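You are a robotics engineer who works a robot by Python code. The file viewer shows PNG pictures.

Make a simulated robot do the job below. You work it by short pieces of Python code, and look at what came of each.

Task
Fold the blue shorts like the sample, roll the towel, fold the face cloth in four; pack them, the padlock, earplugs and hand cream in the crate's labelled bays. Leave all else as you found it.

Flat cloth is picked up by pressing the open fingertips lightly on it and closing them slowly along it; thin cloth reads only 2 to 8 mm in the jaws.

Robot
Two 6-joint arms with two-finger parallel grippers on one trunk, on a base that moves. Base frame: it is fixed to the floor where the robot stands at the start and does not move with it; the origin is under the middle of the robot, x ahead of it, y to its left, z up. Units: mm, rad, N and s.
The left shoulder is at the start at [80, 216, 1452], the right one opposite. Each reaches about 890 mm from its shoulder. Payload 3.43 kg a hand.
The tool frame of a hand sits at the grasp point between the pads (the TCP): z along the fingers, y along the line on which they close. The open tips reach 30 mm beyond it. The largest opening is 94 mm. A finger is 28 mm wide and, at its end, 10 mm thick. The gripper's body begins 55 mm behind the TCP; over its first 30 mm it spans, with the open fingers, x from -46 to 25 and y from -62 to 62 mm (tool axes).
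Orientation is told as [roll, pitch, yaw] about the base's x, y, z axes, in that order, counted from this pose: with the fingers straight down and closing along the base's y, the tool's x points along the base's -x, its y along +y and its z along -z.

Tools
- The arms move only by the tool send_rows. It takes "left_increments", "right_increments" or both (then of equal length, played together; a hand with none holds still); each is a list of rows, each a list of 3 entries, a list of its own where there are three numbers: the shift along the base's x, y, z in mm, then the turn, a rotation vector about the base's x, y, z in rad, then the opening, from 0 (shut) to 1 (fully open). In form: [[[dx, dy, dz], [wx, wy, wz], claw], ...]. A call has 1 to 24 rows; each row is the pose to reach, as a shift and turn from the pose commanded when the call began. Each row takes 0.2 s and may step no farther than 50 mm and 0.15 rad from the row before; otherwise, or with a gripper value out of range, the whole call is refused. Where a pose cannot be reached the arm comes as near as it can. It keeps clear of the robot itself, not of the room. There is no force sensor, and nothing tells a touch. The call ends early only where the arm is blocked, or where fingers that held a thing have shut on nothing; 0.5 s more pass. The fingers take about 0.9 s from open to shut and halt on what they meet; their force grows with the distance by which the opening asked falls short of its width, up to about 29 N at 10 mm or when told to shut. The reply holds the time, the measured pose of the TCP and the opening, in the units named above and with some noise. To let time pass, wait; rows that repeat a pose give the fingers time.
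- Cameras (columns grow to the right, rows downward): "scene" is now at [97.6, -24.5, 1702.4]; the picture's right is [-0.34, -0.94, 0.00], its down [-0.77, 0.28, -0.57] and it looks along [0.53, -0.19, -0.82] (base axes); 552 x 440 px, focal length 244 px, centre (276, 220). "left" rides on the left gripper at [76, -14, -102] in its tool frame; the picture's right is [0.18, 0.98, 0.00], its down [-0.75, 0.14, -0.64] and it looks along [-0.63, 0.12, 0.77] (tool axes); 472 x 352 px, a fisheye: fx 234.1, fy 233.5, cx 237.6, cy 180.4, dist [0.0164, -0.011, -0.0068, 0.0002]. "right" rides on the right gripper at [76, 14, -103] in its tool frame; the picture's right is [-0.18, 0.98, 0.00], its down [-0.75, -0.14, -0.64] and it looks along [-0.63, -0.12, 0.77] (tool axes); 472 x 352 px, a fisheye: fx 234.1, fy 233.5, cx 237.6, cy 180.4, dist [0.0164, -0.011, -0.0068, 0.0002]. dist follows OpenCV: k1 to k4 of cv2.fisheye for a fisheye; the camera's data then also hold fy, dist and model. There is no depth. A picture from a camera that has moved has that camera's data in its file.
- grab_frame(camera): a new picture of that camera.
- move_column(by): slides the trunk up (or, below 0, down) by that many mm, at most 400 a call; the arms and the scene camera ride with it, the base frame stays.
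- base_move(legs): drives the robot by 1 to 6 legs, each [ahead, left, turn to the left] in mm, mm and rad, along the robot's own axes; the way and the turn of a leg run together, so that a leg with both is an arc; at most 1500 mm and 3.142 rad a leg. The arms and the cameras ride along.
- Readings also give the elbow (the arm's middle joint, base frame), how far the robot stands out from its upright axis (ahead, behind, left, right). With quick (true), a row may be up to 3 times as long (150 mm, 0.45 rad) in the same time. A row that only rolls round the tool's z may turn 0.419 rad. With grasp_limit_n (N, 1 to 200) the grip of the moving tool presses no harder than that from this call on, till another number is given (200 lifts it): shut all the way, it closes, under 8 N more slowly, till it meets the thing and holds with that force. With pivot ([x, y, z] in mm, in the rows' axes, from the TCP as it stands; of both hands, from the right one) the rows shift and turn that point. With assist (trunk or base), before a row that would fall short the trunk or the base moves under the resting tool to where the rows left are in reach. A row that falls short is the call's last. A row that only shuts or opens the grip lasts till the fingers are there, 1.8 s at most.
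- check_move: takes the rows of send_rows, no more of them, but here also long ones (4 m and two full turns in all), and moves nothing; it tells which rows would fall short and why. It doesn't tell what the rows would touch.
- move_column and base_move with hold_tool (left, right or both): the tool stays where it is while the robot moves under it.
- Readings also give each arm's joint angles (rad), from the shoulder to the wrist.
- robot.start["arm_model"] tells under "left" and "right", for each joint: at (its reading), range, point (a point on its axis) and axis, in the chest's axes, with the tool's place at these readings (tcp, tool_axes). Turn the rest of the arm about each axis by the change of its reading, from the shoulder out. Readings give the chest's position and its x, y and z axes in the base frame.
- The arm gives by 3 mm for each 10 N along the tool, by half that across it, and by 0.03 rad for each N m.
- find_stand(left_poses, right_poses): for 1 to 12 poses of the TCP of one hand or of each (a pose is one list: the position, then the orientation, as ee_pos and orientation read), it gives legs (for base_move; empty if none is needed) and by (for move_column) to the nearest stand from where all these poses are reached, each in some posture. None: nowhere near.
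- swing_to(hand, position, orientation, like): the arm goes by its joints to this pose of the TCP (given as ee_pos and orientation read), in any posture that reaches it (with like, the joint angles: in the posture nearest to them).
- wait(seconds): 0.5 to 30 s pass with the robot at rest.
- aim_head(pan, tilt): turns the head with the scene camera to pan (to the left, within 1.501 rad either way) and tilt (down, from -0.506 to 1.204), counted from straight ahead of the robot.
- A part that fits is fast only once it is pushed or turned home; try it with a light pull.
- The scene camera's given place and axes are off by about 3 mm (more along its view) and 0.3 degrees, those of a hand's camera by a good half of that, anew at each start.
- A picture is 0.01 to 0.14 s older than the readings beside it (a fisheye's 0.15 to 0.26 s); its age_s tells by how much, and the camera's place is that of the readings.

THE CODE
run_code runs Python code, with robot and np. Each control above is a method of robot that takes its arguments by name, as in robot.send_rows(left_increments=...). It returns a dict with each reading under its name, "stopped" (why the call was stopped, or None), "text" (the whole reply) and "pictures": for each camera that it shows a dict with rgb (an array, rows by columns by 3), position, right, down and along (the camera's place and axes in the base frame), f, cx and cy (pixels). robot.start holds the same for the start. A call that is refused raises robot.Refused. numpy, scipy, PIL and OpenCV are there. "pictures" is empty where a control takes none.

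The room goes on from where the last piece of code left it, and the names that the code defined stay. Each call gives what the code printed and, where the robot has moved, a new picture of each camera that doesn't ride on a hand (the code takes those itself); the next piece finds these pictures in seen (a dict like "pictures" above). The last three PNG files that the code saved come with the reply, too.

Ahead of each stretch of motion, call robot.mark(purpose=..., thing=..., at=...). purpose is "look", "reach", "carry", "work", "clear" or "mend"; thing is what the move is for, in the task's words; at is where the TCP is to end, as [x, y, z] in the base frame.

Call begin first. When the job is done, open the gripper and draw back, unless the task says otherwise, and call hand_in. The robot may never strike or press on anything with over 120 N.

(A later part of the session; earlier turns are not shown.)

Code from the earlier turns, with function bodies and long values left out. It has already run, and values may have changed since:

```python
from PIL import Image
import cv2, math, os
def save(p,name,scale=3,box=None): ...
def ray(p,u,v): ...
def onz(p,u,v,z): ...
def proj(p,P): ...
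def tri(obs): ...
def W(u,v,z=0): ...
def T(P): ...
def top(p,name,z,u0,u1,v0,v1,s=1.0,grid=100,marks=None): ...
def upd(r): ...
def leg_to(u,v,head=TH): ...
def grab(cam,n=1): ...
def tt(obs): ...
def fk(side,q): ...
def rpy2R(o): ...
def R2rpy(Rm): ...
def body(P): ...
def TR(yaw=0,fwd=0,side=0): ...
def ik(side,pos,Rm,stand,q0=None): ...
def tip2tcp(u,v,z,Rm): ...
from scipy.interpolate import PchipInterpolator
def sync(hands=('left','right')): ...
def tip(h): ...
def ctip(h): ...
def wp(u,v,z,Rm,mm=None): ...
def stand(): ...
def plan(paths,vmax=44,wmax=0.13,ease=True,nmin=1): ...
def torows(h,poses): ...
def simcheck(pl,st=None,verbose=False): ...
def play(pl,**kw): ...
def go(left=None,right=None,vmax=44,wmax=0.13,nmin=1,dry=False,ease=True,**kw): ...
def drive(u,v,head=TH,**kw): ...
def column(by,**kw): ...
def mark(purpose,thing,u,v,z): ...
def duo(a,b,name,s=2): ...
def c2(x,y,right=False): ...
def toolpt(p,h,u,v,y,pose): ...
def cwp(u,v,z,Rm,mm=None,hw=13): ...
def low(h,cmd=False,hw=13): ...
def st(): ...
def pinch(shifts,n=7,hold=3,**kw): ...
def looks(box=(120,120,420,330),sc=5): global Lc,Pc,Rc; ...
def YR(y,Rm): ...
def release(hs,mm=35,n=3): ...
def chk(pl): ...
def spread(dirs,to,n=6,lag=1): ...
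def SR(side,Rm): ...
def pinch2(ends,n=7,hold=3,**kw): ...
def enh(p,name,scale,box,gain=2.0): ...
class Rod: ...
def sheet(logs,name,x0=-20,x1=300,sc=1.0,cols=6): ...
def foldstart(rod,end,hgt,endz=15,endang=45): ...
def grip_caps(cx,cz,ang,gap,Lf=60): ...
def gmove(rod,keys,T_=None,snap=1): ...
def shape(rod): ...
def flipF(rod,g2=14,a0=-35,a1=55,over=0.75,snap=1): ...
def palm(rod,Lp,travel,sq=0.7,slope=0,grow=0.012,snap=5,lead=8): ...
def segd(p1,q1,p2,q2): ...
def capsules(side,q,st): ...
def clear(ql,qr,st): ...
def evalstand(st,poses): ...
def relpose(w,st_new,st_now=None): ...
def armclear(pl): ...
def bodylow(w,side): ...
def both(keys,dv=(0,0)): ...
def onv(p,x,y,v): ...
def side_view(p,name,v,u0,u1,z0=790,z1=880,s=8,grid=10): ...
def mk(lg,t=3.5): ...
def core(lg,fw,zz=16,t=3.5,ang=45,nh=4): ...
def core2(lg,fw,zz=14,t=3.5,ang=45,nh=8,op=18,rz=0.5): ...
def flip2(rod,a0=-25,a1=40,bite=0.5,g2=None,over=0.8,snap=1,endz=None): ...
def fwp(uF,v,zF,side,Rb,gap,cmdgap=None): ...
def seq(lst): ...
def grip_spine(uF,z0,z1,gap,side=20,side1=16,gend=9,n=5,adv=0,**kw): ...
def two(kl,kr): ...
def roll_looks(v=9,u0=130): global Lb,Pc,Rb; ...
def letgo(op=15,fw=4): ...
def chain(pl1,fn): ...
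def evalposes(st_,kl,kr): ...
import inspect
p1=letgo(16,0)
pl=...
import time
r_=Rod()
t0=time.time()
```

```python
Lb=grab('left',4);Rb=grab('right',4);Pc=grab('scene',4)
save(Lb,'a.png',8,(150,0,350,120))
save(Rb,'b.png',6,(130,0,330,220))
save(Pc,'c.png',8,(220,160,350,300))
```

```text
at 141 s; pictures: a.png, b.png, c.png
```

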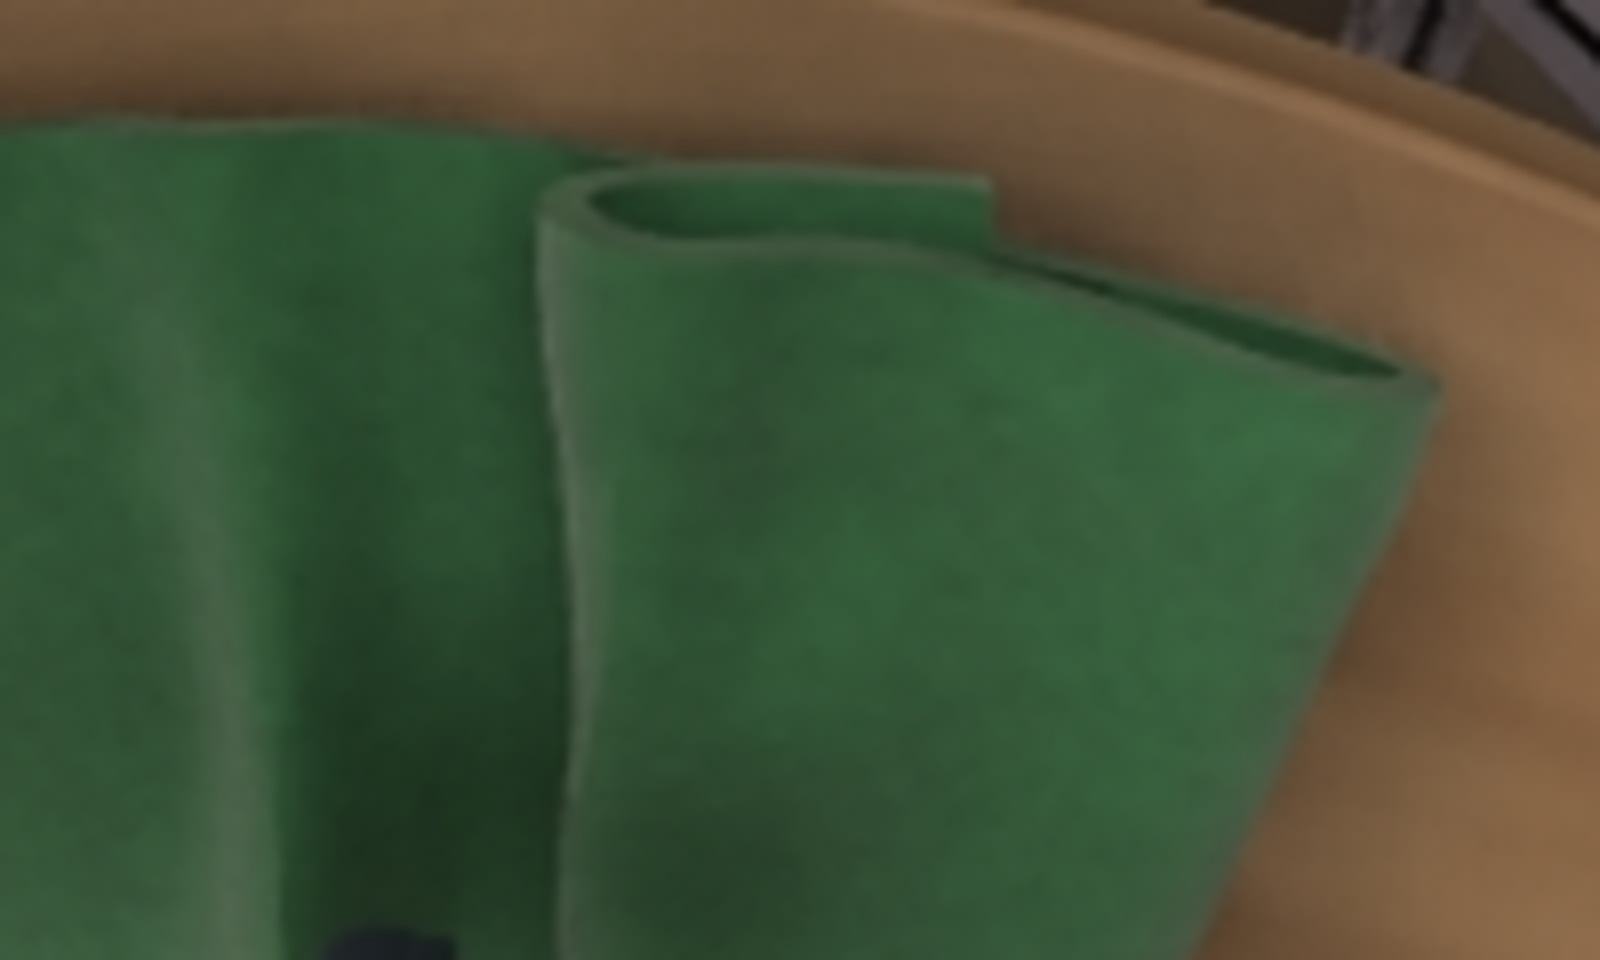

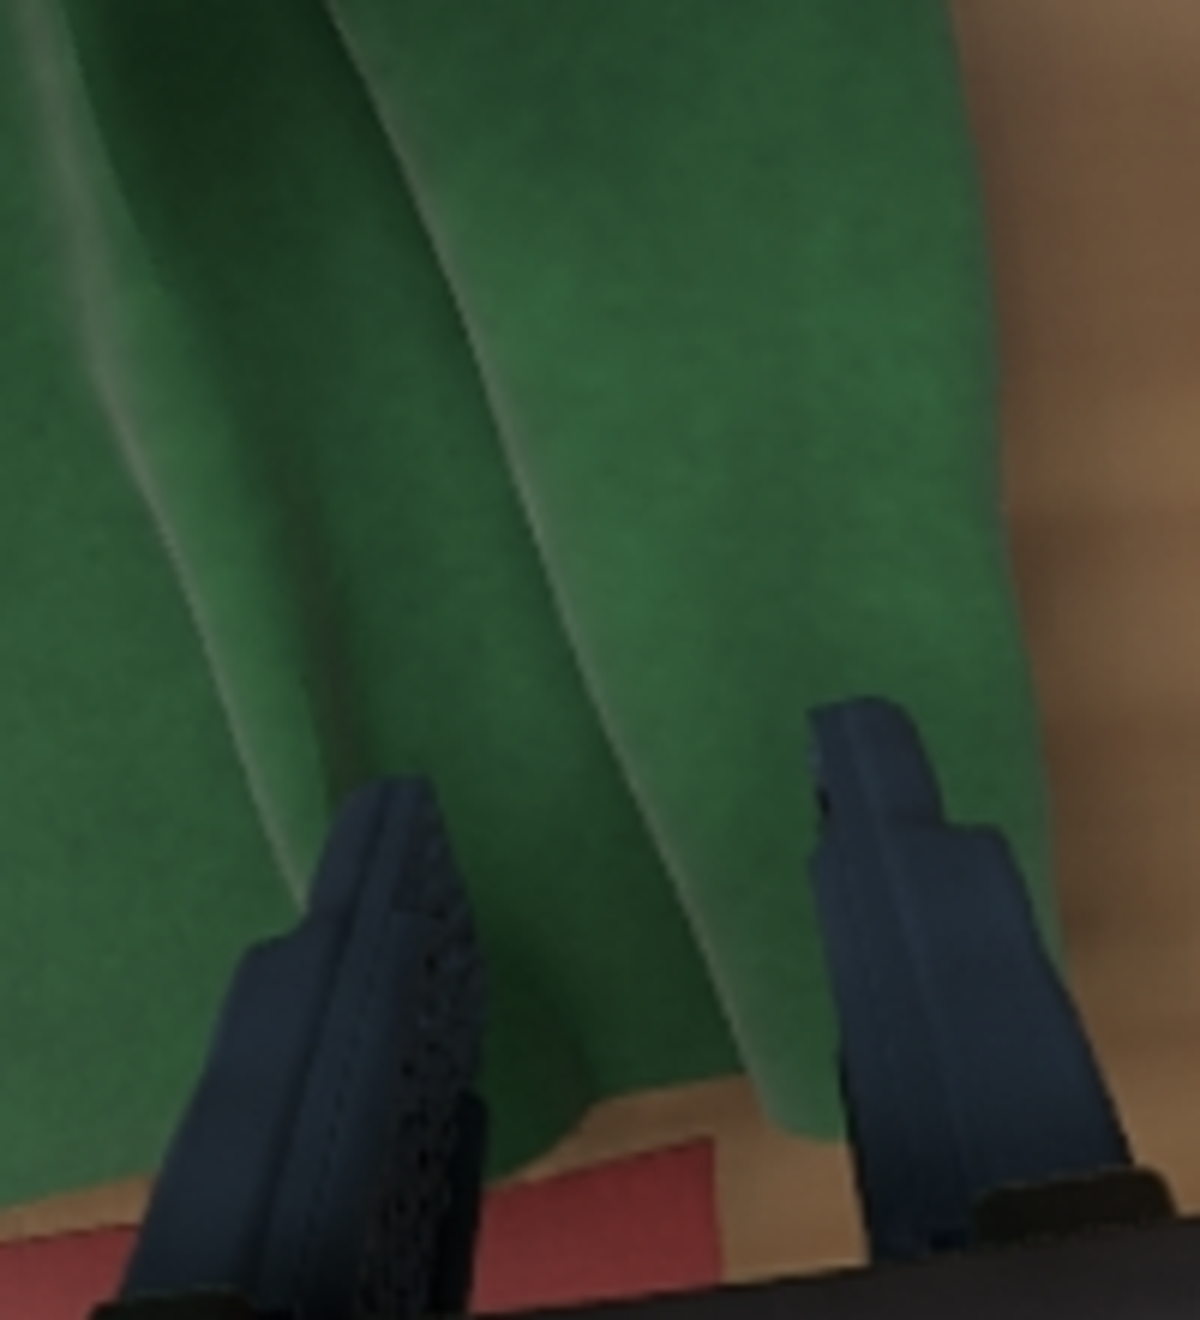

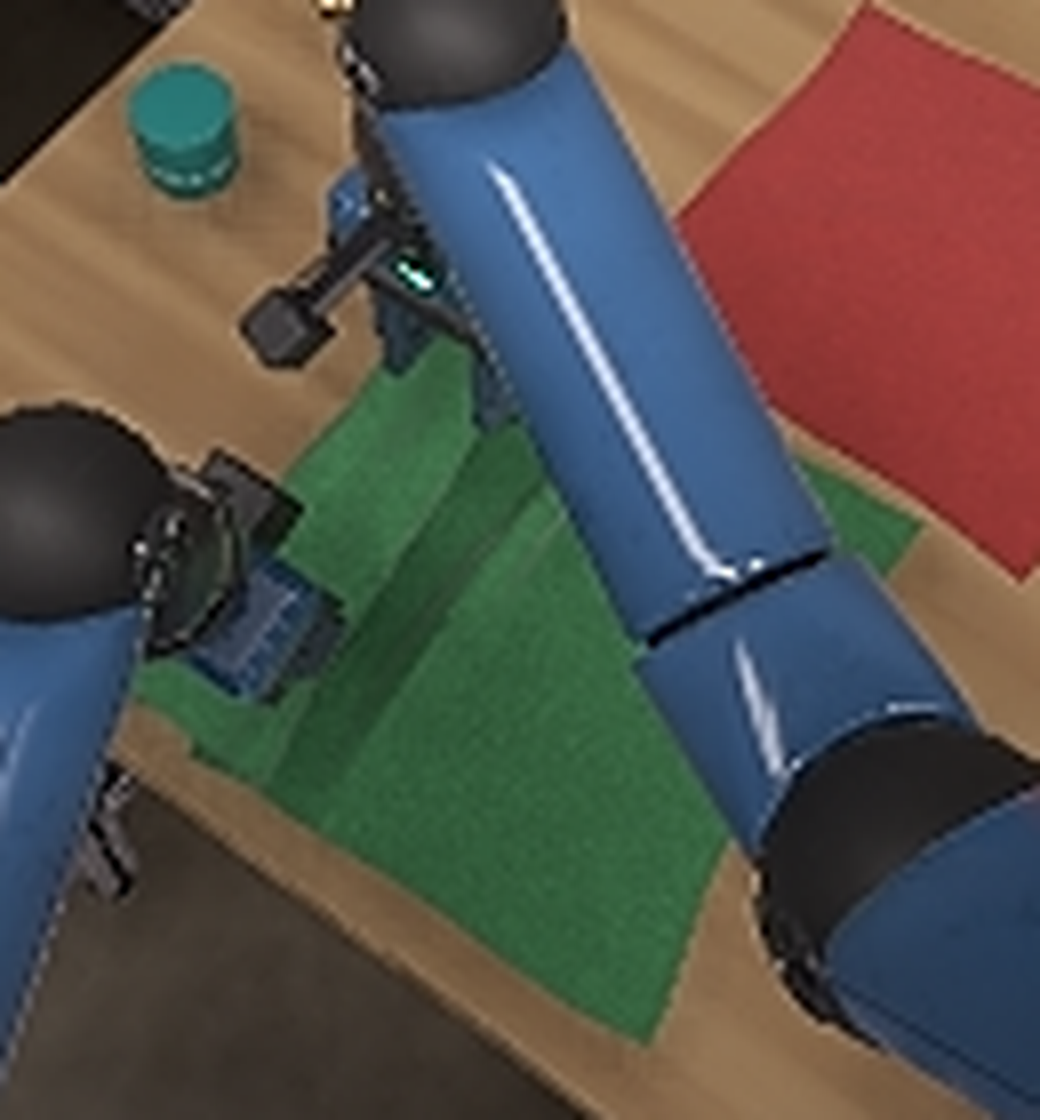

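```python
f_=lambda p: top(p,None,805,180,560,-40,330,1.7,20)
Image.fromarray(np.hstack([f_(Lb),f_(Rb),f_(Pc)])).save('a.png')
```

```text
at 141 s; pictures: a.png
```

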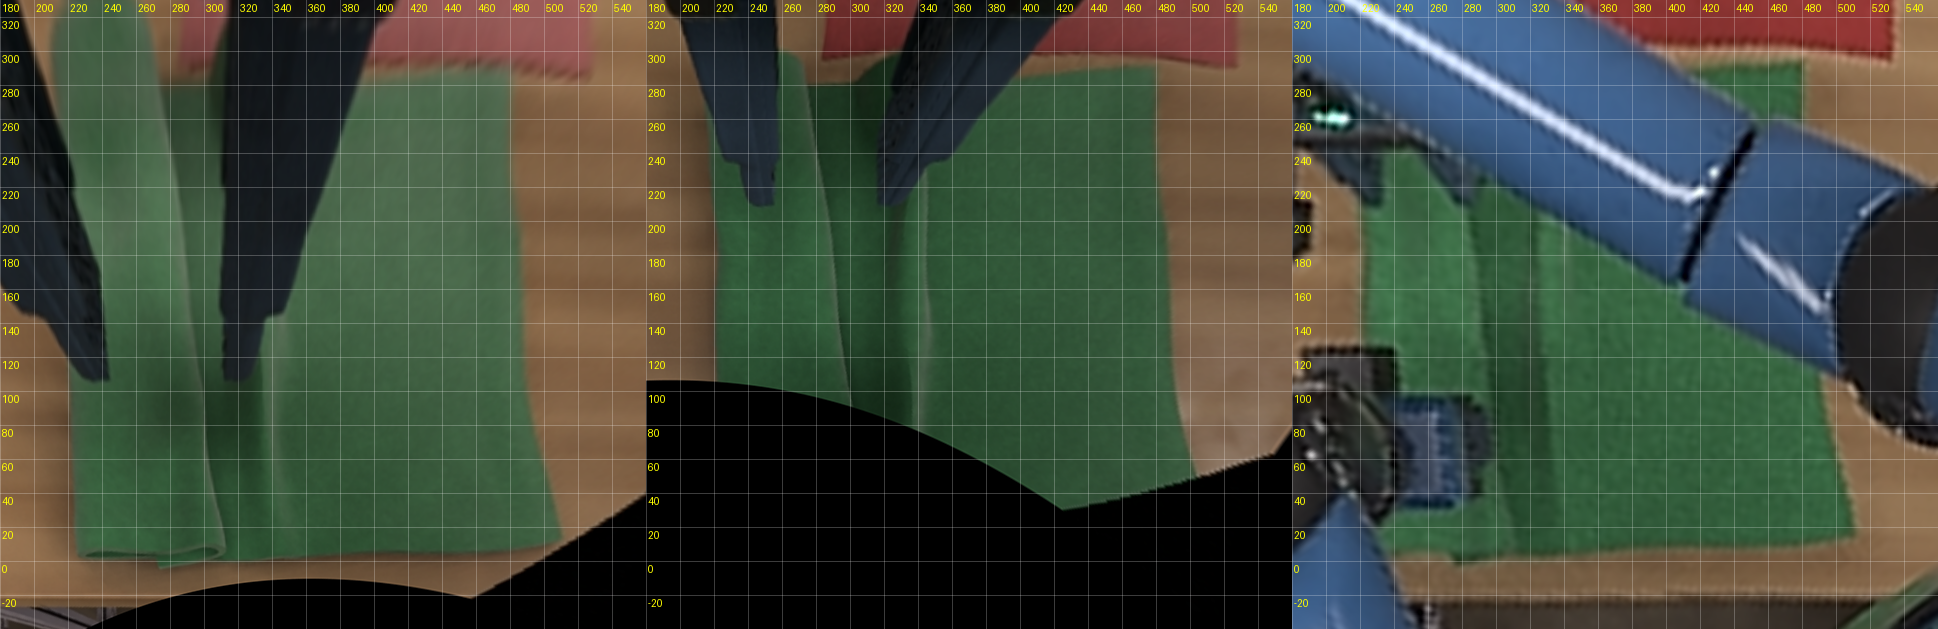

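```python
import copy,time
class Bat:
    def __init__(s,P,L=420,ds=10.,t=4.5):
        s.K=K=len(P); s.n=n=int(round(L/ds))+1; s.ds=ds; s.t=t; s.P=P
        g=lambda k,d: np.array([p.get(k,d) for p in P],float)
        s.B=g('lg',13)**3; s.mt=g('mt',.4); s.mc=g('mc',.7); s.mf=g('mf',1.2); s.yl=g('yl',9.)
        s.x=np.zeros((K,n),complex); s.x+=np.arange(n)*ds+1j*t/2; s.v=np.zeros((K,n),complex); s.th0=np.zeros((K,n-2))
        s.m=ds/9810.; s.ks=3000.; s.kc=600.; s.dt=3.5e-4; s.k=0
        s.st=np.zeros((K,n)); s.sc=np.zeros((K,n,n-1)); s.sf=np.zeros((2,K,2*n-1))
        i=np.arange(n)[:,None]; j=np.arange(n-1)[None,:]; s.ok=(j>i+1)|(j<i-2)
        s.g=np.tile(np.array([0,300,0,30.]),(K,1)); s.gap=np.full(K,30.); s.log=[]; s.Nf=np.zeros((2,K))
    def setshape(s,pts,k=None):
        p=np.array([complex(a,b) for a,b in pts]); d=np.concatenate([[0],np.cumsum(np.abs(np.diff(p)))])
        sp=PchipInterpolator(d,np.c_[p.real,p.imag]); tt_=np.linspace(0,d[-1],2000); q=sp(tt_); q=q[:,0]+1j*q[:,1]
        out=[q[0]]; i=0
        while len(out)<s.n:
            j=np.nonzero(np.abs(q[i:]-out[-1])>=s.ds)[0]
            if len(j): i+=j[0]; out.append(q[i])
            else: out.append(out[-1]+s.ds)
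        s.x[slice(None) if k is None else k]=np.array(out)
    def pairs(s):
        mid=(s.x[:,1:]+s.x[:,:-1])/2; m=(np.abs(s.x[:,:,None]-mid[:,None,:])<s.ds/2+s.t+3)&s.ok
        if hasattr(s,'Kk'): s.sc[s.Kk,s.I,s.J]=s.ft
        s.sc*=m; s.Kk,s.I,s.J=np.nonzero(m); s.ft=s.sc[s.Kk,s.I,s.J]; s.fi=s.Kk*s.n+s.I; s.fj=s.Kk*s.n+s.J; s.fe=s.Kk*(s.n-1)+s.J; s.mcp=s.mc[s.Kk]
    def fingers(s):
        a=np.radians(s.g[:,2]); up=-np.sin(a)+1j*np.cos(a); y=np.cos(a)+1j*np.sin(a); c=s.g[:,0]+1j*s.g[:,1]
        return np.array([c+sg*y*(s.gap/2+4)+up*4 for sg in(-1,1)]),up
    def step(s,act=True):
        x,v=s.x,s.v; K,n=s.K,s.n; F=np.full((K,n),-1j*s.ds)
        if s.k%15==0: s.pairs()
        s.k+=1
        e=x[:,1:]-x[:,:-1]; l=np.abs(e); d=e/l; dv=v[:,1:]-v[:,:-1]; w=dv*d.conj()
        f=(s.ks*(l-s.ds)+0.25*w.real)*d; F[:,:-1]+=f; F[:,1:]-=f
        om=w.imag/l; th=np.angle(d[:,1:]*d[:,:-1].conj()); s.th=th
        yl=s.yl[:,None]; s.th0=np.clip(s.th0,th-yl,th+yl)
        M=np.zeros((K,n)); M[:,1:-1]=s.B[:,None]/s.ds*(th-s.th0)+1.0*(om[:,1:]-om[:,:-1])
        q=((M[:,1:]-M[:,:-1])/l)*1j*d; F[:,1:]+=q; F[:,:-1]-=q
        pen=s.t/2-x.imag; N=np.maximum(0,s.kc*pen-0.5*v.imag*(pen>0)); lim=s.mt[:,None]*N
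        s.st=np.clip(s.st-s.kc*v.real*s.dt,-lim,lim); F+=s.st+1j*N
        if len(s.fi):
            xf=x.ravel(); vf=v.ravel(); E=e.ravel()[s.fe]; r=xf[s.fi]-xf[s.fj]; a=np.clip((r/E).real,0,1); r=r-a*E; dist=np.abs(r)+1e-9; nn=r/dist
            vr=(vf[s.fi]-vf[s.fj]-a*dv.ravel()[s.fe])*nn.conj(); pen=s.t-dist
            N=np.maximum(0,0.4*s.kc*pen-0.15*vr.real*(pen>0)); lim=s.mcp*N
            s.ft=np.clip(s.ft-0.4*s.kc*vr.imag*s.dt,-lim,lim); f=(N+1j*s.ft)*nn
            idx=np.concatenate([s.fi,s.fj,s.fj+1]); ff=np.concatenate([f,-f*(1-a),-f*a])
            F+=(np.bincount(idx,ff.real,K*n)+1j*np.bincount(idx,ff.imag,K*n)).reshape(K,n)
        if act:
            A,up=s.fingers(); 
            X=np.concatenate([x,(x[:,1:]+x[:,:-1])/2],1); V=np.concatenate([v,(v[:,1:]+v[:,:-1])/2],1)
            r=(X[None]-A[:,:,None])*up.conj()[None,:,None]; a=np.clip(r.real,0,70); r=r-a; dist=np.abs(r); pen=4+s.t/2-dist
            ii=np.nonzero(pen>0); new=np.zeros_like(s.sf); s.Nf[:]=0
            if len(ii[0]):
                fi,ki,ni=ii; nn=r[ii]/(dist[ii]+1e-9)*up[ki]
                vf=((A-s.A0)[fi,ki]+(up-s.up0)[ki]*a[ii])/s.dt; vr=(V[ki,ni]-vf)*nn.conj()
                N=np.maximum(0,s.kc*pen[ii]-0.2*vr.real); lim=s.mf[ki]*N; ft=np.clip(s.sf[ii]-s.kc*vr.imag*s.dt,-lim,lim); new[ii]=ft
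                G=np.zeros(X.shape,complex); np.add.at(G,(ki,ni),(N+1j*ft)*nn); F+=G[:,:n]; F[:,1:]+=G[:,n:]/2; F[:,:-1]+=G[:,n:]/2
                np.add.at(s.Nf,(fi,ki),N*np.abs((nn*up[ki].conj()).imag))
            s.sf=new; s.A0,s.up0=A,up
        v+=s.dt*(F/s.m-12*v); x+=s.dt*v
    def place(s,g):
        s.g=np.broadcast_to(np.array(g,float),(s.K,4)).copy(); s.gap=s.g[:,3].copy(); s.A0,s.up0=s.fingers(); s.sf[:]=0
    def move(s,g,T_=None,snap=True):
        g=np.broadcast_to(np.array(g,float),(s.K,4)); g0=s.g.copy(); T_=T_ or max(0.25,np.abs(g-g0).max()/80); n=int(T_/s.dt)
        for k in range(n):
            s.g=g0+(g-g0)*(k+1)/n
            rate=np.clip((s.Nf.min(0)-1200)/1200,-1,1); rate=np.where(rate<0,rate*0.05,rate*0.005)
            s.gap=np.maximum(s.g[:,3],s.gap+rate); s.step()
        if snap: s.snap()
    def rest(s,T_=0.5,snap=True):
        for k in range(int(T_/s.dt)): s.step(False)
        if snap: s.snap(False)
    def snap(s,act=True): s.log.append((s.x.copy(),s.fingers() if act else None,-s.th.sum(1)/2/np.pi))
    def shape(s):
        x=s.x; up=x.imag>s.t/2+3; up[:,-1]=False
        return x.real.min(1)-s.t/2,np.array([x[k,:np.argmin(x[k].real)+1].real.max() for k in range(s.K)])+s.t/2,x.imag.max(1)+s.t/2
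    def draw(s,name,ks=None,x0=200,x1=380,sc=1.2,lg=None,hh=90):
        lg=lg or s.log; ks=range(s.K) if ks is None else ks; w=int((x1-x0)*sc); h=int(hh*sc)
        im=np.full((len(ks)*h,len(lg)*w,3),255,np.uint8)
        for r,k in enumerate(ks):
            for c,(x,fg,turn) in enumerate(lg):
                sub=im[r*h:(r+1)*h,c*w:(c+1)*w]; P=lambda p:(int((p.real-x0)*sc*16),int((h-5-p.imag*sc)*16))
                if fg is not None:
                    for i in(0,1): cv2.line(sub,P(fg[0][i,k]),P(fg[0][i,k]+70*fg[1][k]),(120,150,255),int(8*sc),cv2.LINE_AA,4)
                cv2.polylines(sub,[np.array([P(p) for p in x[k]])],False,(0,120,0),2,cv2.LINE_AA,4)
                cv2.putText(sub,'%d: %.2f e%.0f'%(k,turn[k],x[k,-1].real),(3,12),0,0.4,(0,0,0)); cv2.rectangle(sub,(0,0),(w-1,h-1),(200,200,200))
        Image.fromarray(im).save(name)
PS=[dict(lg=lg,yl=yl,mc=mc) for lg,yl,mc in [(11,9,.7),(13,9,.7),(15,9,.7),(18,9,.7),(13,9,.45),(15,.6,.7),(18,.5,.7),(21,.4,.7)]]
now=[(272,7),(295,7),(305,10),(308,17),(301,24),(288,20),(272,14),(250,18),(236,16),(231,9),(237,2.3),(250,2.25),(300,2.25)]
pre=[(294,34),(280,23),(270,19),(270,12),(282,7.5),(293,11),(299,24),(302,36),(295,44),(286,40),(278,31),(268,26),(257,20),(252,11),(257,3),(268,2.25),(300,2.25)]
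t0=time.time()
b=Bat(PS); b.setshape(now); b.rest(0.01); b.rest(1.0); l1=b.log
b=Bat(PS); b.setshape(pre); b.rest(0.01); b.rest(0.15); b.rest(1.0)
b.draw('a.png',lg=l1+b.log,sc=1.5,hh=70); print(time.time()-t0)
```

```text
1.0893149375915527
at 141 s; pictures: a.png
```

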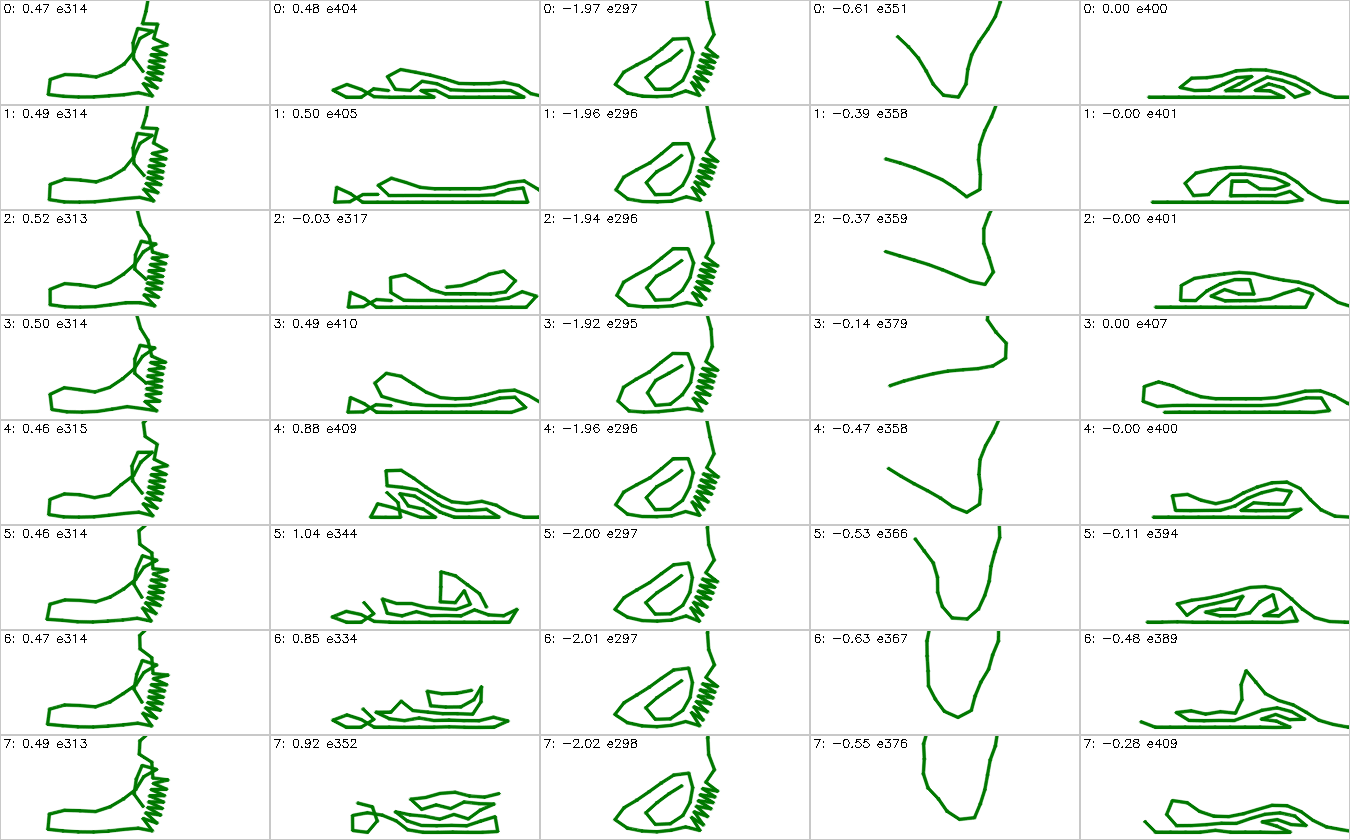

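```python
now=now[:-1]+[(700,2.25)]; pre=pre[:-1]+[(700,2.25)]
def _snap(s,act=True): s.log.append((s.x.copy(),s.fingers() if act else None,s.th.sum(1)/2/np.pi))
Bat.snap=_snap
t0=time.time()
b=Bat(PS); b.setshape(now); b.rest(0.01); b.rest(1.0); l1=b.log
b=Bat(PS); b.setshape(pre); b.rest(0.01); b.rest(0.1);b.rest(0.1); b.rest(1.0)
b.draw('a.png',lg=l1+b.log,sc=1.6,hh=70); print(time.time()-t0)
```

```text
1.0753743648529053
at 141 s; pictures: a.png
```

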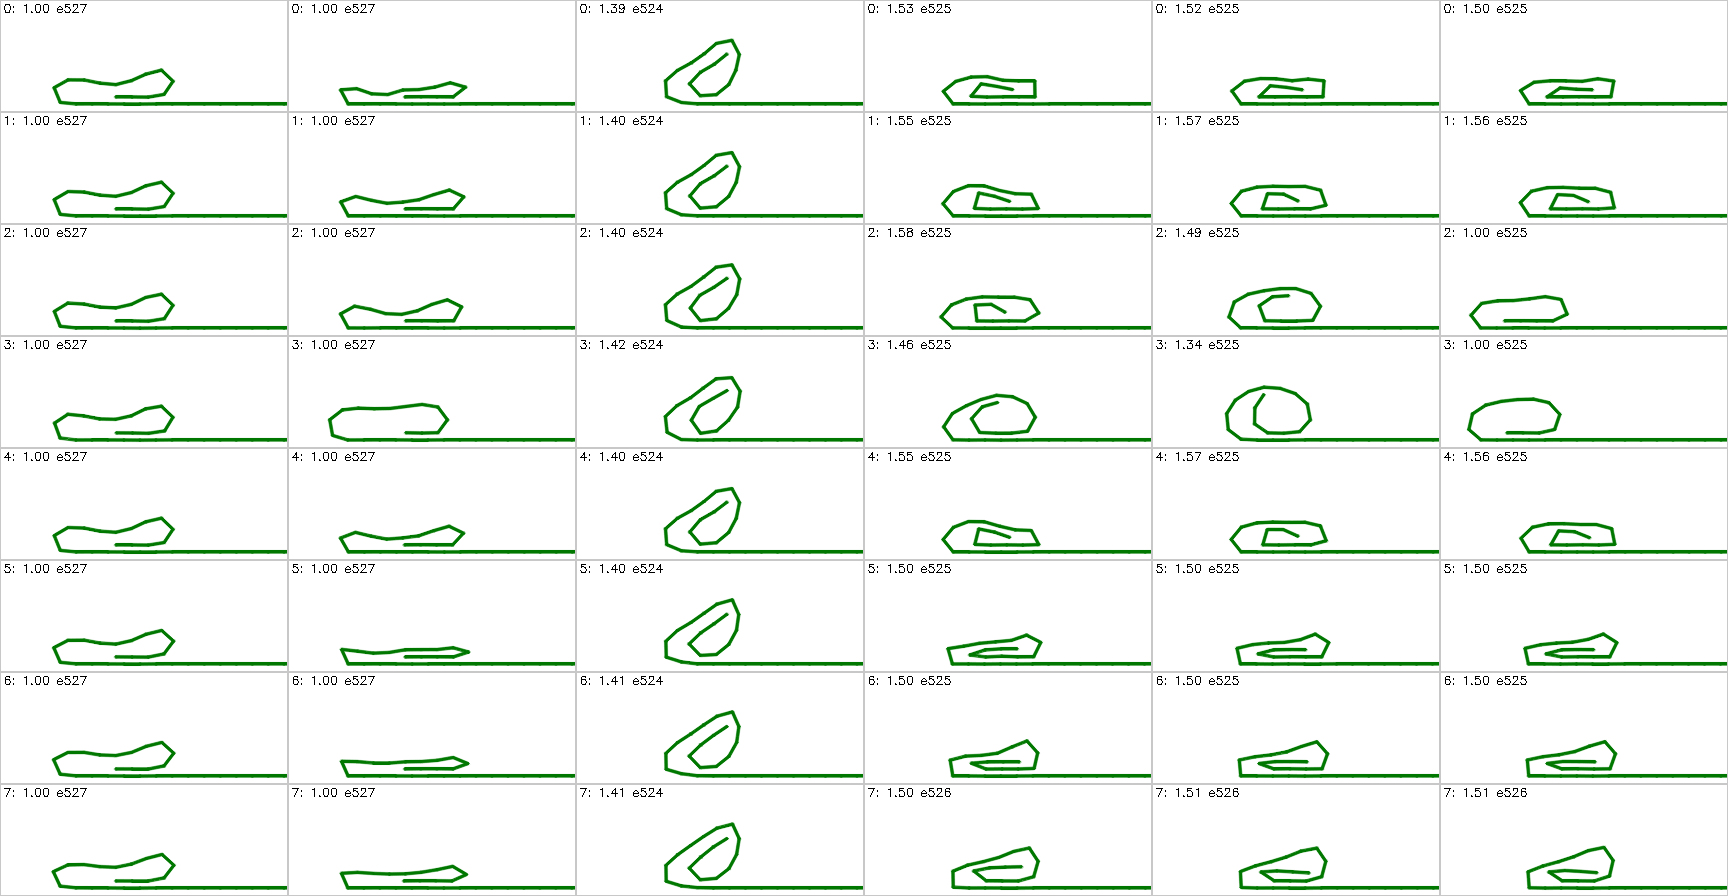

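```python
def gR(uR,zR,side,gap):
    a=np.radians(side); return np.stack(np.broadcast_arrays(uR+gap/2*np.cos(a),zR+gap/2*np.sin(a),side,gap),-1).astype(float)
def gF(uF,zF,side,gap):
    a=np.radians(side); return np.stack(np.broadcast_arrays(uF-gap/2*np.cos(a),zF-gap/2*np.sin(a),side,gap),-1).astype(float)
def gRF(uR,zR,uF,zF):
    d=(uF-uR)+1j*(zF-zR)+0*np.array(uR); return np.stack(np.broadcast_arrays((uR+uF)/2,(zR+zF)/2,np.degrees(np.angle(d)),np.abs(d)),-1).astype(float)
PS=[dict(lg=14),dict(lg=15.5),dict(lg=16,yl=1.0),dict(lg=15,mc=1.0)]
t0=time.time()
b=Bat(PS*2); b.setshape(now); b.rest(0.8)
r,f,h=b.shape(); print(r.round(),f.round(),h.round())
zf=np.array([7]*4+[13]*4)
b.place(gRF(r-4,40,f+4,40+zf)); b.move(gRF(r-4,0.5,f+4,zf))
for g in (60,45,32): b.move(gRF(r-4,0.5,r-4+g,zf))
b.move(gR(r-4,0.5,12,10))
b.draw('a.png',sc=1.5,hh=90,x0=200,x1=360); print(time.time()-t0)
```

```text
[231. 229. 231. 231. 231. 229. 231. 231.] [311. 309. 315. 311. 311. 309. 315. 311.] [22. 22. 15. 22. 22. 22. 15. 22.]
1.7637834548950195
at 141 s; pictures: a.png
```

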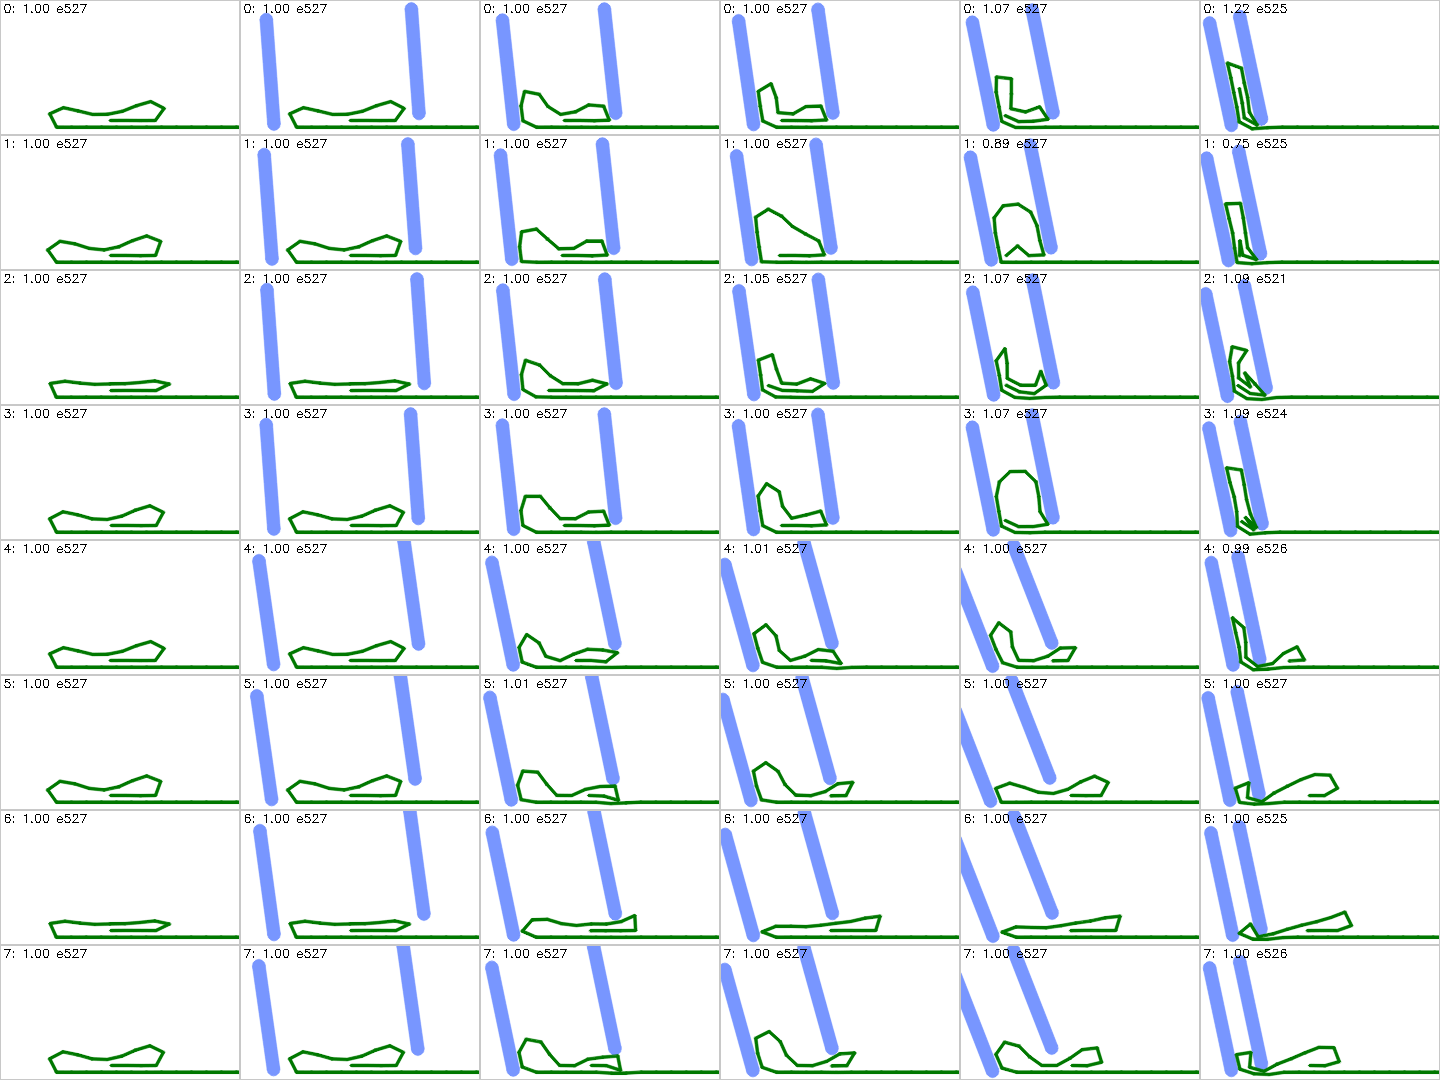

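```python
PS=[dict(lg=14,mt=.3),dict(lg=15.5,mt=.45,mc=.6),dict(lg=16,yl=1.25,mt=.35,mc=.8,mf=1.0),dict(lg=15,mc=1.0,mt=.4,mf=1.5)]
def clone(b,rep):
    c=Bat(b.P*rep)
    for k in('x','v','th0','st','g'): setattr(c,k,np.tile(getattr(b,k),(rep,1)))
    c.gap=np.tile(b.gap,rep); c.sf=np.tile(b.sf,(1,rep,1)); c.A0,c.up0=c.fingers()
    if hasattr(b,'Kk'): b.sc[b.Kk,b.I,b.J]=b.ft
    c.sc=np.tile(b.sc,(rep,1,1)); return c
def metrics(b):
    x=b.x; r,f,h=b.shape(); turn=b.th.sum(1)/2/np.pi; rev=np.maximum(0,-b.th-0.12).sum(1)
    i0=np.argmin(x.real,1); ruck=np.array([x[k,i0[k]+3:].imag.max() if i0[k]+3<b.n else 0 for k in range(b.K)])-b.t/2
    return turn,f-r,h,rev,ruck,(b.n-1-i0)*b.ds
b0=Bat(PS); b0.setshape(now); b0.rest(0.8)
r,f,h=b0.shape()
b0.place(gRF(r-4,40,f+4,47)); b0.move(gRF(r-4,0.5,f+4,6.5)); b0.move(gRF(r-4,0.5,r-4+65,6.5)); b0.move(gRF(r-4,0.5,r-4+48,7));
b1=clone(b0,1); b1.log=list(b0.log); b1.move(gRF(r-4,0.5,r-4+40,7.5)); b1.move(gRF(r-12,0.5,r-4+36,7.5)); b1.move(gRF(r-22,0.5,r+46,9)); b1.move(gRF(r-22,50,r+46,59)); b1.rest(0.6)
b1.draw('a.png',sc=1.4,hh=80,x0=195,x1=330); print(np.round(metrics(b1),2))
t0=time.time(); c=clone(b0,30); c.move(c.g+[0,0,0,-5],0.5); print(time.time()-t0)
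import os; print(os.cpu_count())
```

```text
[[ 1.000e+00  1.000e+00  1.000e+00  1.000e+00]
 [ 5.813e+01  5.661e+01  5.631e+01  5.836e+01]
 [ 2.222e+01  2.562e+01  2.443e+01  2.425e+01]
 [ 0.000e+00  0.000e+00  0.000e+00  0.000e+00]
 [-2.000e-02 -2.000e-02 -1.000e-02 -2.000e-02]
 [ 3.200e+02  3.200e+02  3.200e+02  3.200e+02]]
1.5998589992523193
2
at 141 s; pictures: a.png
```

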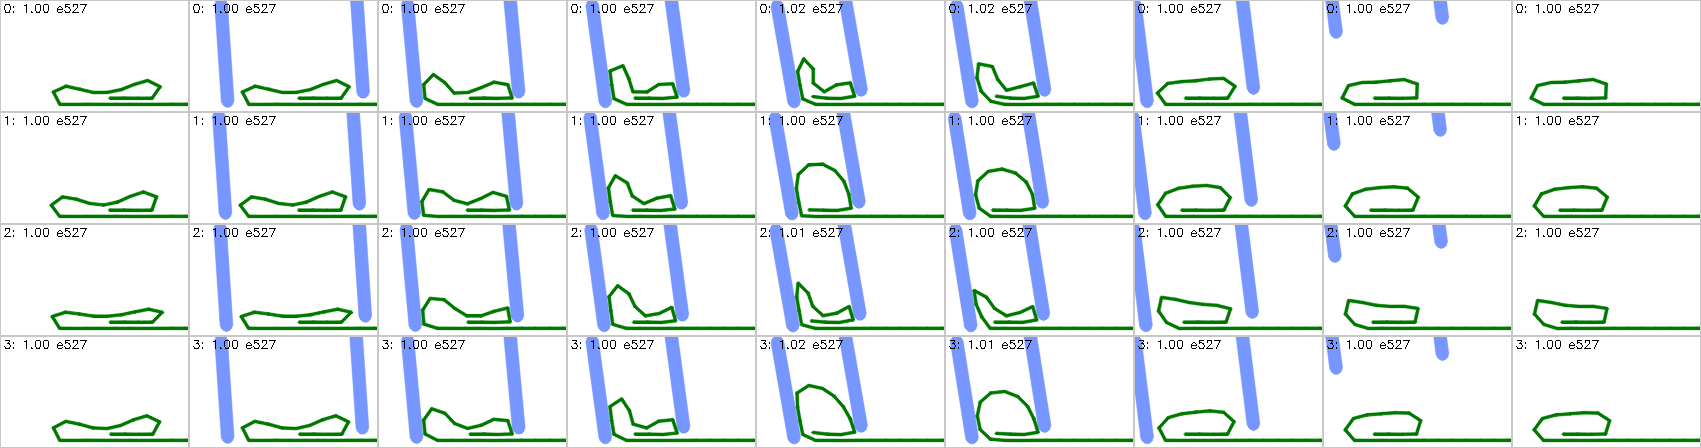

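```python
rng=np.random.default_rng(0)
def fixk(k):
    k=k.copy(); k[...,2]=np.clip(k[...,2],-45,25); k[...,3]=np.clip(k[...,3],5,90)
    dz=k[...,3]/2*np.sin(np.radians(k[...,2])); k[...,1]=np.maximum(k[...,1],np.maximum(0.5+dz,5.5-dz)); return k
def runkeys(b,keys,noise=1.5,snap=False,Ts=0.33,place=False):
    """keys: K x m x 4, u relative to the rear wall"""
    r=b.r0+rng.normal(0,noise,b.K); off=np.zeros((b.K,4)); off[:,0]=r; off[:,1]=np.abs(rng.normal(0,noise*0.4,b.K))
    if place: b.place(keys[:,0]+off+[0,40,0,0])
    for j in range(keys.shape[1]): b.move(keys[:,j]+off,Ts,snap)
    a=np.radians(b.g[:,2]); b.move(b.g+np.c_[-35*np.sin(a),35*np.cos(a)+10,0*a,0*a],0.3,snap); b.rest(0.7,snap)
def cem(b0,mu,sd,score,gens,N=30,el=7,place=False):
    for g in range(gens):
        c=fixk(mu+sd*rng.normal(size=(N,)+mu.shape)); c[0]=fixk(mu)
        b=clone(b0,N); b.r0=np.tile(b0.r0,N); runkeys(b,np.repeat(c,b0.K,0),place=place)
        sc=np.nan_to_num(score(b),nan=-9).reshape(N,b0.K); v=sc.mean(1)-0.4*sc.std(1); i=np.argsort(-v)[:el]
        print(g,'mean cand',v[0].round(2),'best',v[i[0]].round(2),'med',np.median(v).round(2),flush=True)
        mu=0.25*mu+0.75*c[i].mean(0); sd=0.7*sd+0.3*(c[i].std(0)+0.1*sd)
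    return mu,sd
def sc1(b):
    turn,w,h,rev,ruck,rest=metrics(b); return np.minimum(turn,1.8)-0.012*np.maximum(0,w-48)-0.15*rev-0.015*np.clip(ruck,0,20)
b0.r0=r.copy()
mu=np.array([(14,4,10,38),(22,8,0,24),(30,10,-10,5),(36,14,-40,5),(42,20,-40,24),(56,36,-35,34)],float)
sd=np.array([(5,2,7,5),(6,4,10,6),(7,5,12,3),(8,5,8,3),(8,6,10,8),(10,8,12,8)],float)
t0=time.time(); mu,sd=cem(b0,mu,sd,sc1,6); print(time.time()-t0); print(fixk(mu).round(1))
def show(b0,mu,name='a.png',rep=2,place=False,x0=195,x1=340):
    b=clone(b0,rep); b.r0=np.tile(b0.r0,rep); runkeys(b,np.tile(fixk(mu),(b.K,1,1)),snap=True,Ts=0.5,place=place); b.draw(name,sc=1.45,hh=80,x0=x0,x1=x1); print(np.round(np.array(metrics(b)),1)); return b
np.set_printoptions(suppress=True,linewidth=200)
bb=show(b0,mu)
```

```text
0 mean cand 0.67 best 0.93 med 0.67
1 mean cand 0.72 best 0.88 med 0.71
2 mean cand 0.73 best 0.88 med 0.75
3 mean cand 0.71 best 1.06 med 0.75
4 mean cand 0.74 best 0.89 med 0.77
5 mean cand 0.75 best 0.92 med 0.8
48.408875465393066
[[ 17.8   5.7  11.   35. ]
 [ 20.3  12.9  -9.7  37.8]
 [ 32.7   9.8 -22.8   7.7]
 [ 41.    9.8 -33.8   6.6]
 [ 35.9  19.  -37.6  39.9]
 [ 66.   40.1 -31.2  44.5]]
[[  1.    1.    1.1   1.6   1.    1.    1.1   1.6]
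 [ 60.7  61.5  52.9  59.9  60.5  60.8  52.8  57.2]
 [ 22.   24.2  31.5  23.9  21.9  25.4  31.5  23.6]
 [  0.    0.    1.    0.    0.    0.    1.    0. ]
 [ -0.   -0.   -0.   -0.   -0.   -0.   -0.   -0. ]
 [320.  320.  310.  280.  320.  330.  310.  280. ]]
at 141 s; pictures: a.png
```

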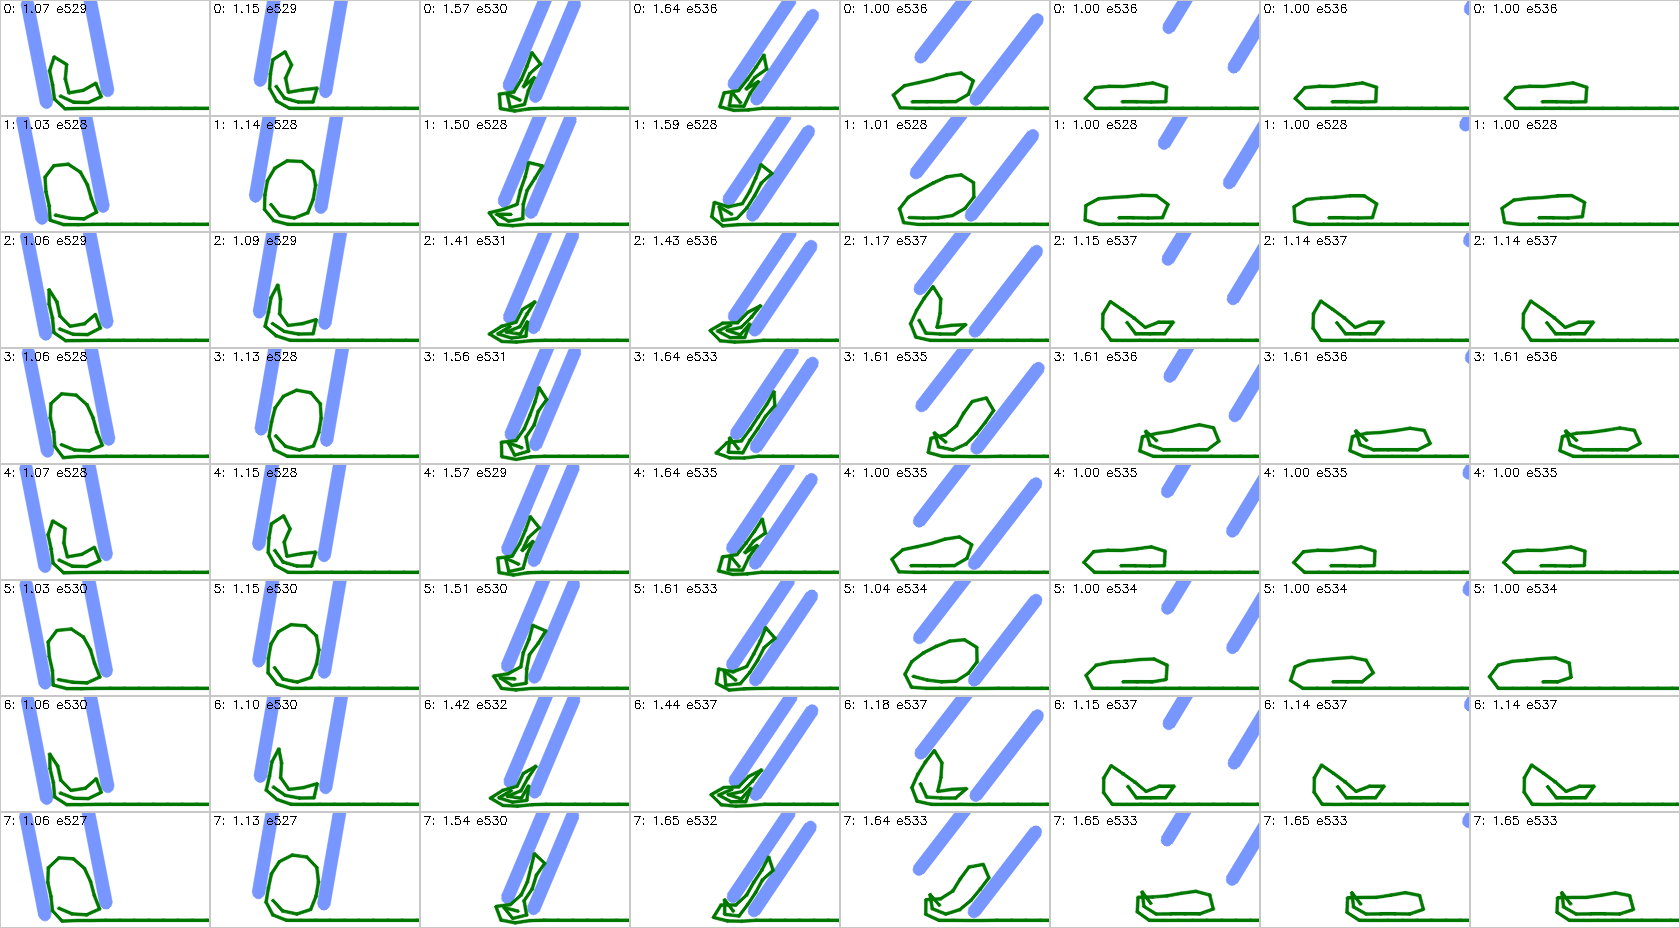

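```python
b1.r0=b1.shape()[0]
def sc2(b):
    turn,w,h,rev,ruck,rest=metrics(b); return np.minimum(turn,1.6)-0.012*np.maximum(0,w-52)-0.15*rev-0.015*np.clip(ruck,0,20)+0.004*np.clip(310-rest,0,70)
mu2=np.array([(12,9,16,42),(26,9,16,5),(48,30,-5,5),(76,22,-38,5),(76,26,-30,28),(92,42,-25,36)],float)
sd2=np.array([(3,3,6,6),(5,3,7,2),(7,6,10,2),(9,5,6,2),(9,6,12,8),(12,8,12,8)],float)
bb=show(b1,mu2,'b.png',1,True,205,350)
t0=time.time(); mu2,sd2=cem(b1,mu2,sd2,sc2,9,place=True); print(time.time()-t0); print(fixk(mu2).round(1))
bb=show(b1,mu2,'a.png',2,True,205,350)
```

```text
[[  1.    1.    1.1   1. ]
 [ 60.8  57.   53.3  58.5]
 [ 21.9  26.2  27.8  24.2]
 [  0.    0.    0.8   0. ]
 [ -0.   -0.   -0.   -0. ]
 [310.  320.  310.  320. ]]
0 mean cand 0.92 best 0.97 med 0.89
1 mean cand 0.89 best 0.96 med 0.9
2 mean cand 0.91 best 0.98 med 0.91
3 mean cand 0.9 best 0.98 med 0.92
4 mean cand 0.88 best 0.98 med 0.92
5 mean cand 0.9 best 0.98 med 0.91
6 mean cand 0.97 best 0.98 med 0.9
7 mean cand 0.97 best 0.99 med 0.94
8 mean cand 0.98 best 0.98 med 0.95
70.6795802116394
[[ 13.6  14.1  19.8  43.8]
 [ 23.1   6.3  16.8   6.8]
 [ 43.1  38.1   2.7   6.2]
 [ 95.5  24.5 -35.3   6.4]
 [ 79.2  23.2 -37.5  37.5]
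 [ 92.5  45.6 -23.2  39.9]]
[[  1.    1.    1.6   1.    1.    1.    1.6   1. ]
 [ 58.9  61.9  53.5  61.6  59.2  57.5  53.   58.7]
 [ 22.2  25.7  28.1  24.6  22.1  25.3  28.7  24.1]
 [  0.    0.    0.4   0.    0.    0.    0.2   0. ]
 [ -0.   -0.   -0.   -0.   -0.   -0.   -0.   -0. ]
 [310.  320.  280.  320.  310.  320.  280.  320. ]]
at 141 s; pictures: b.png, a.png
```

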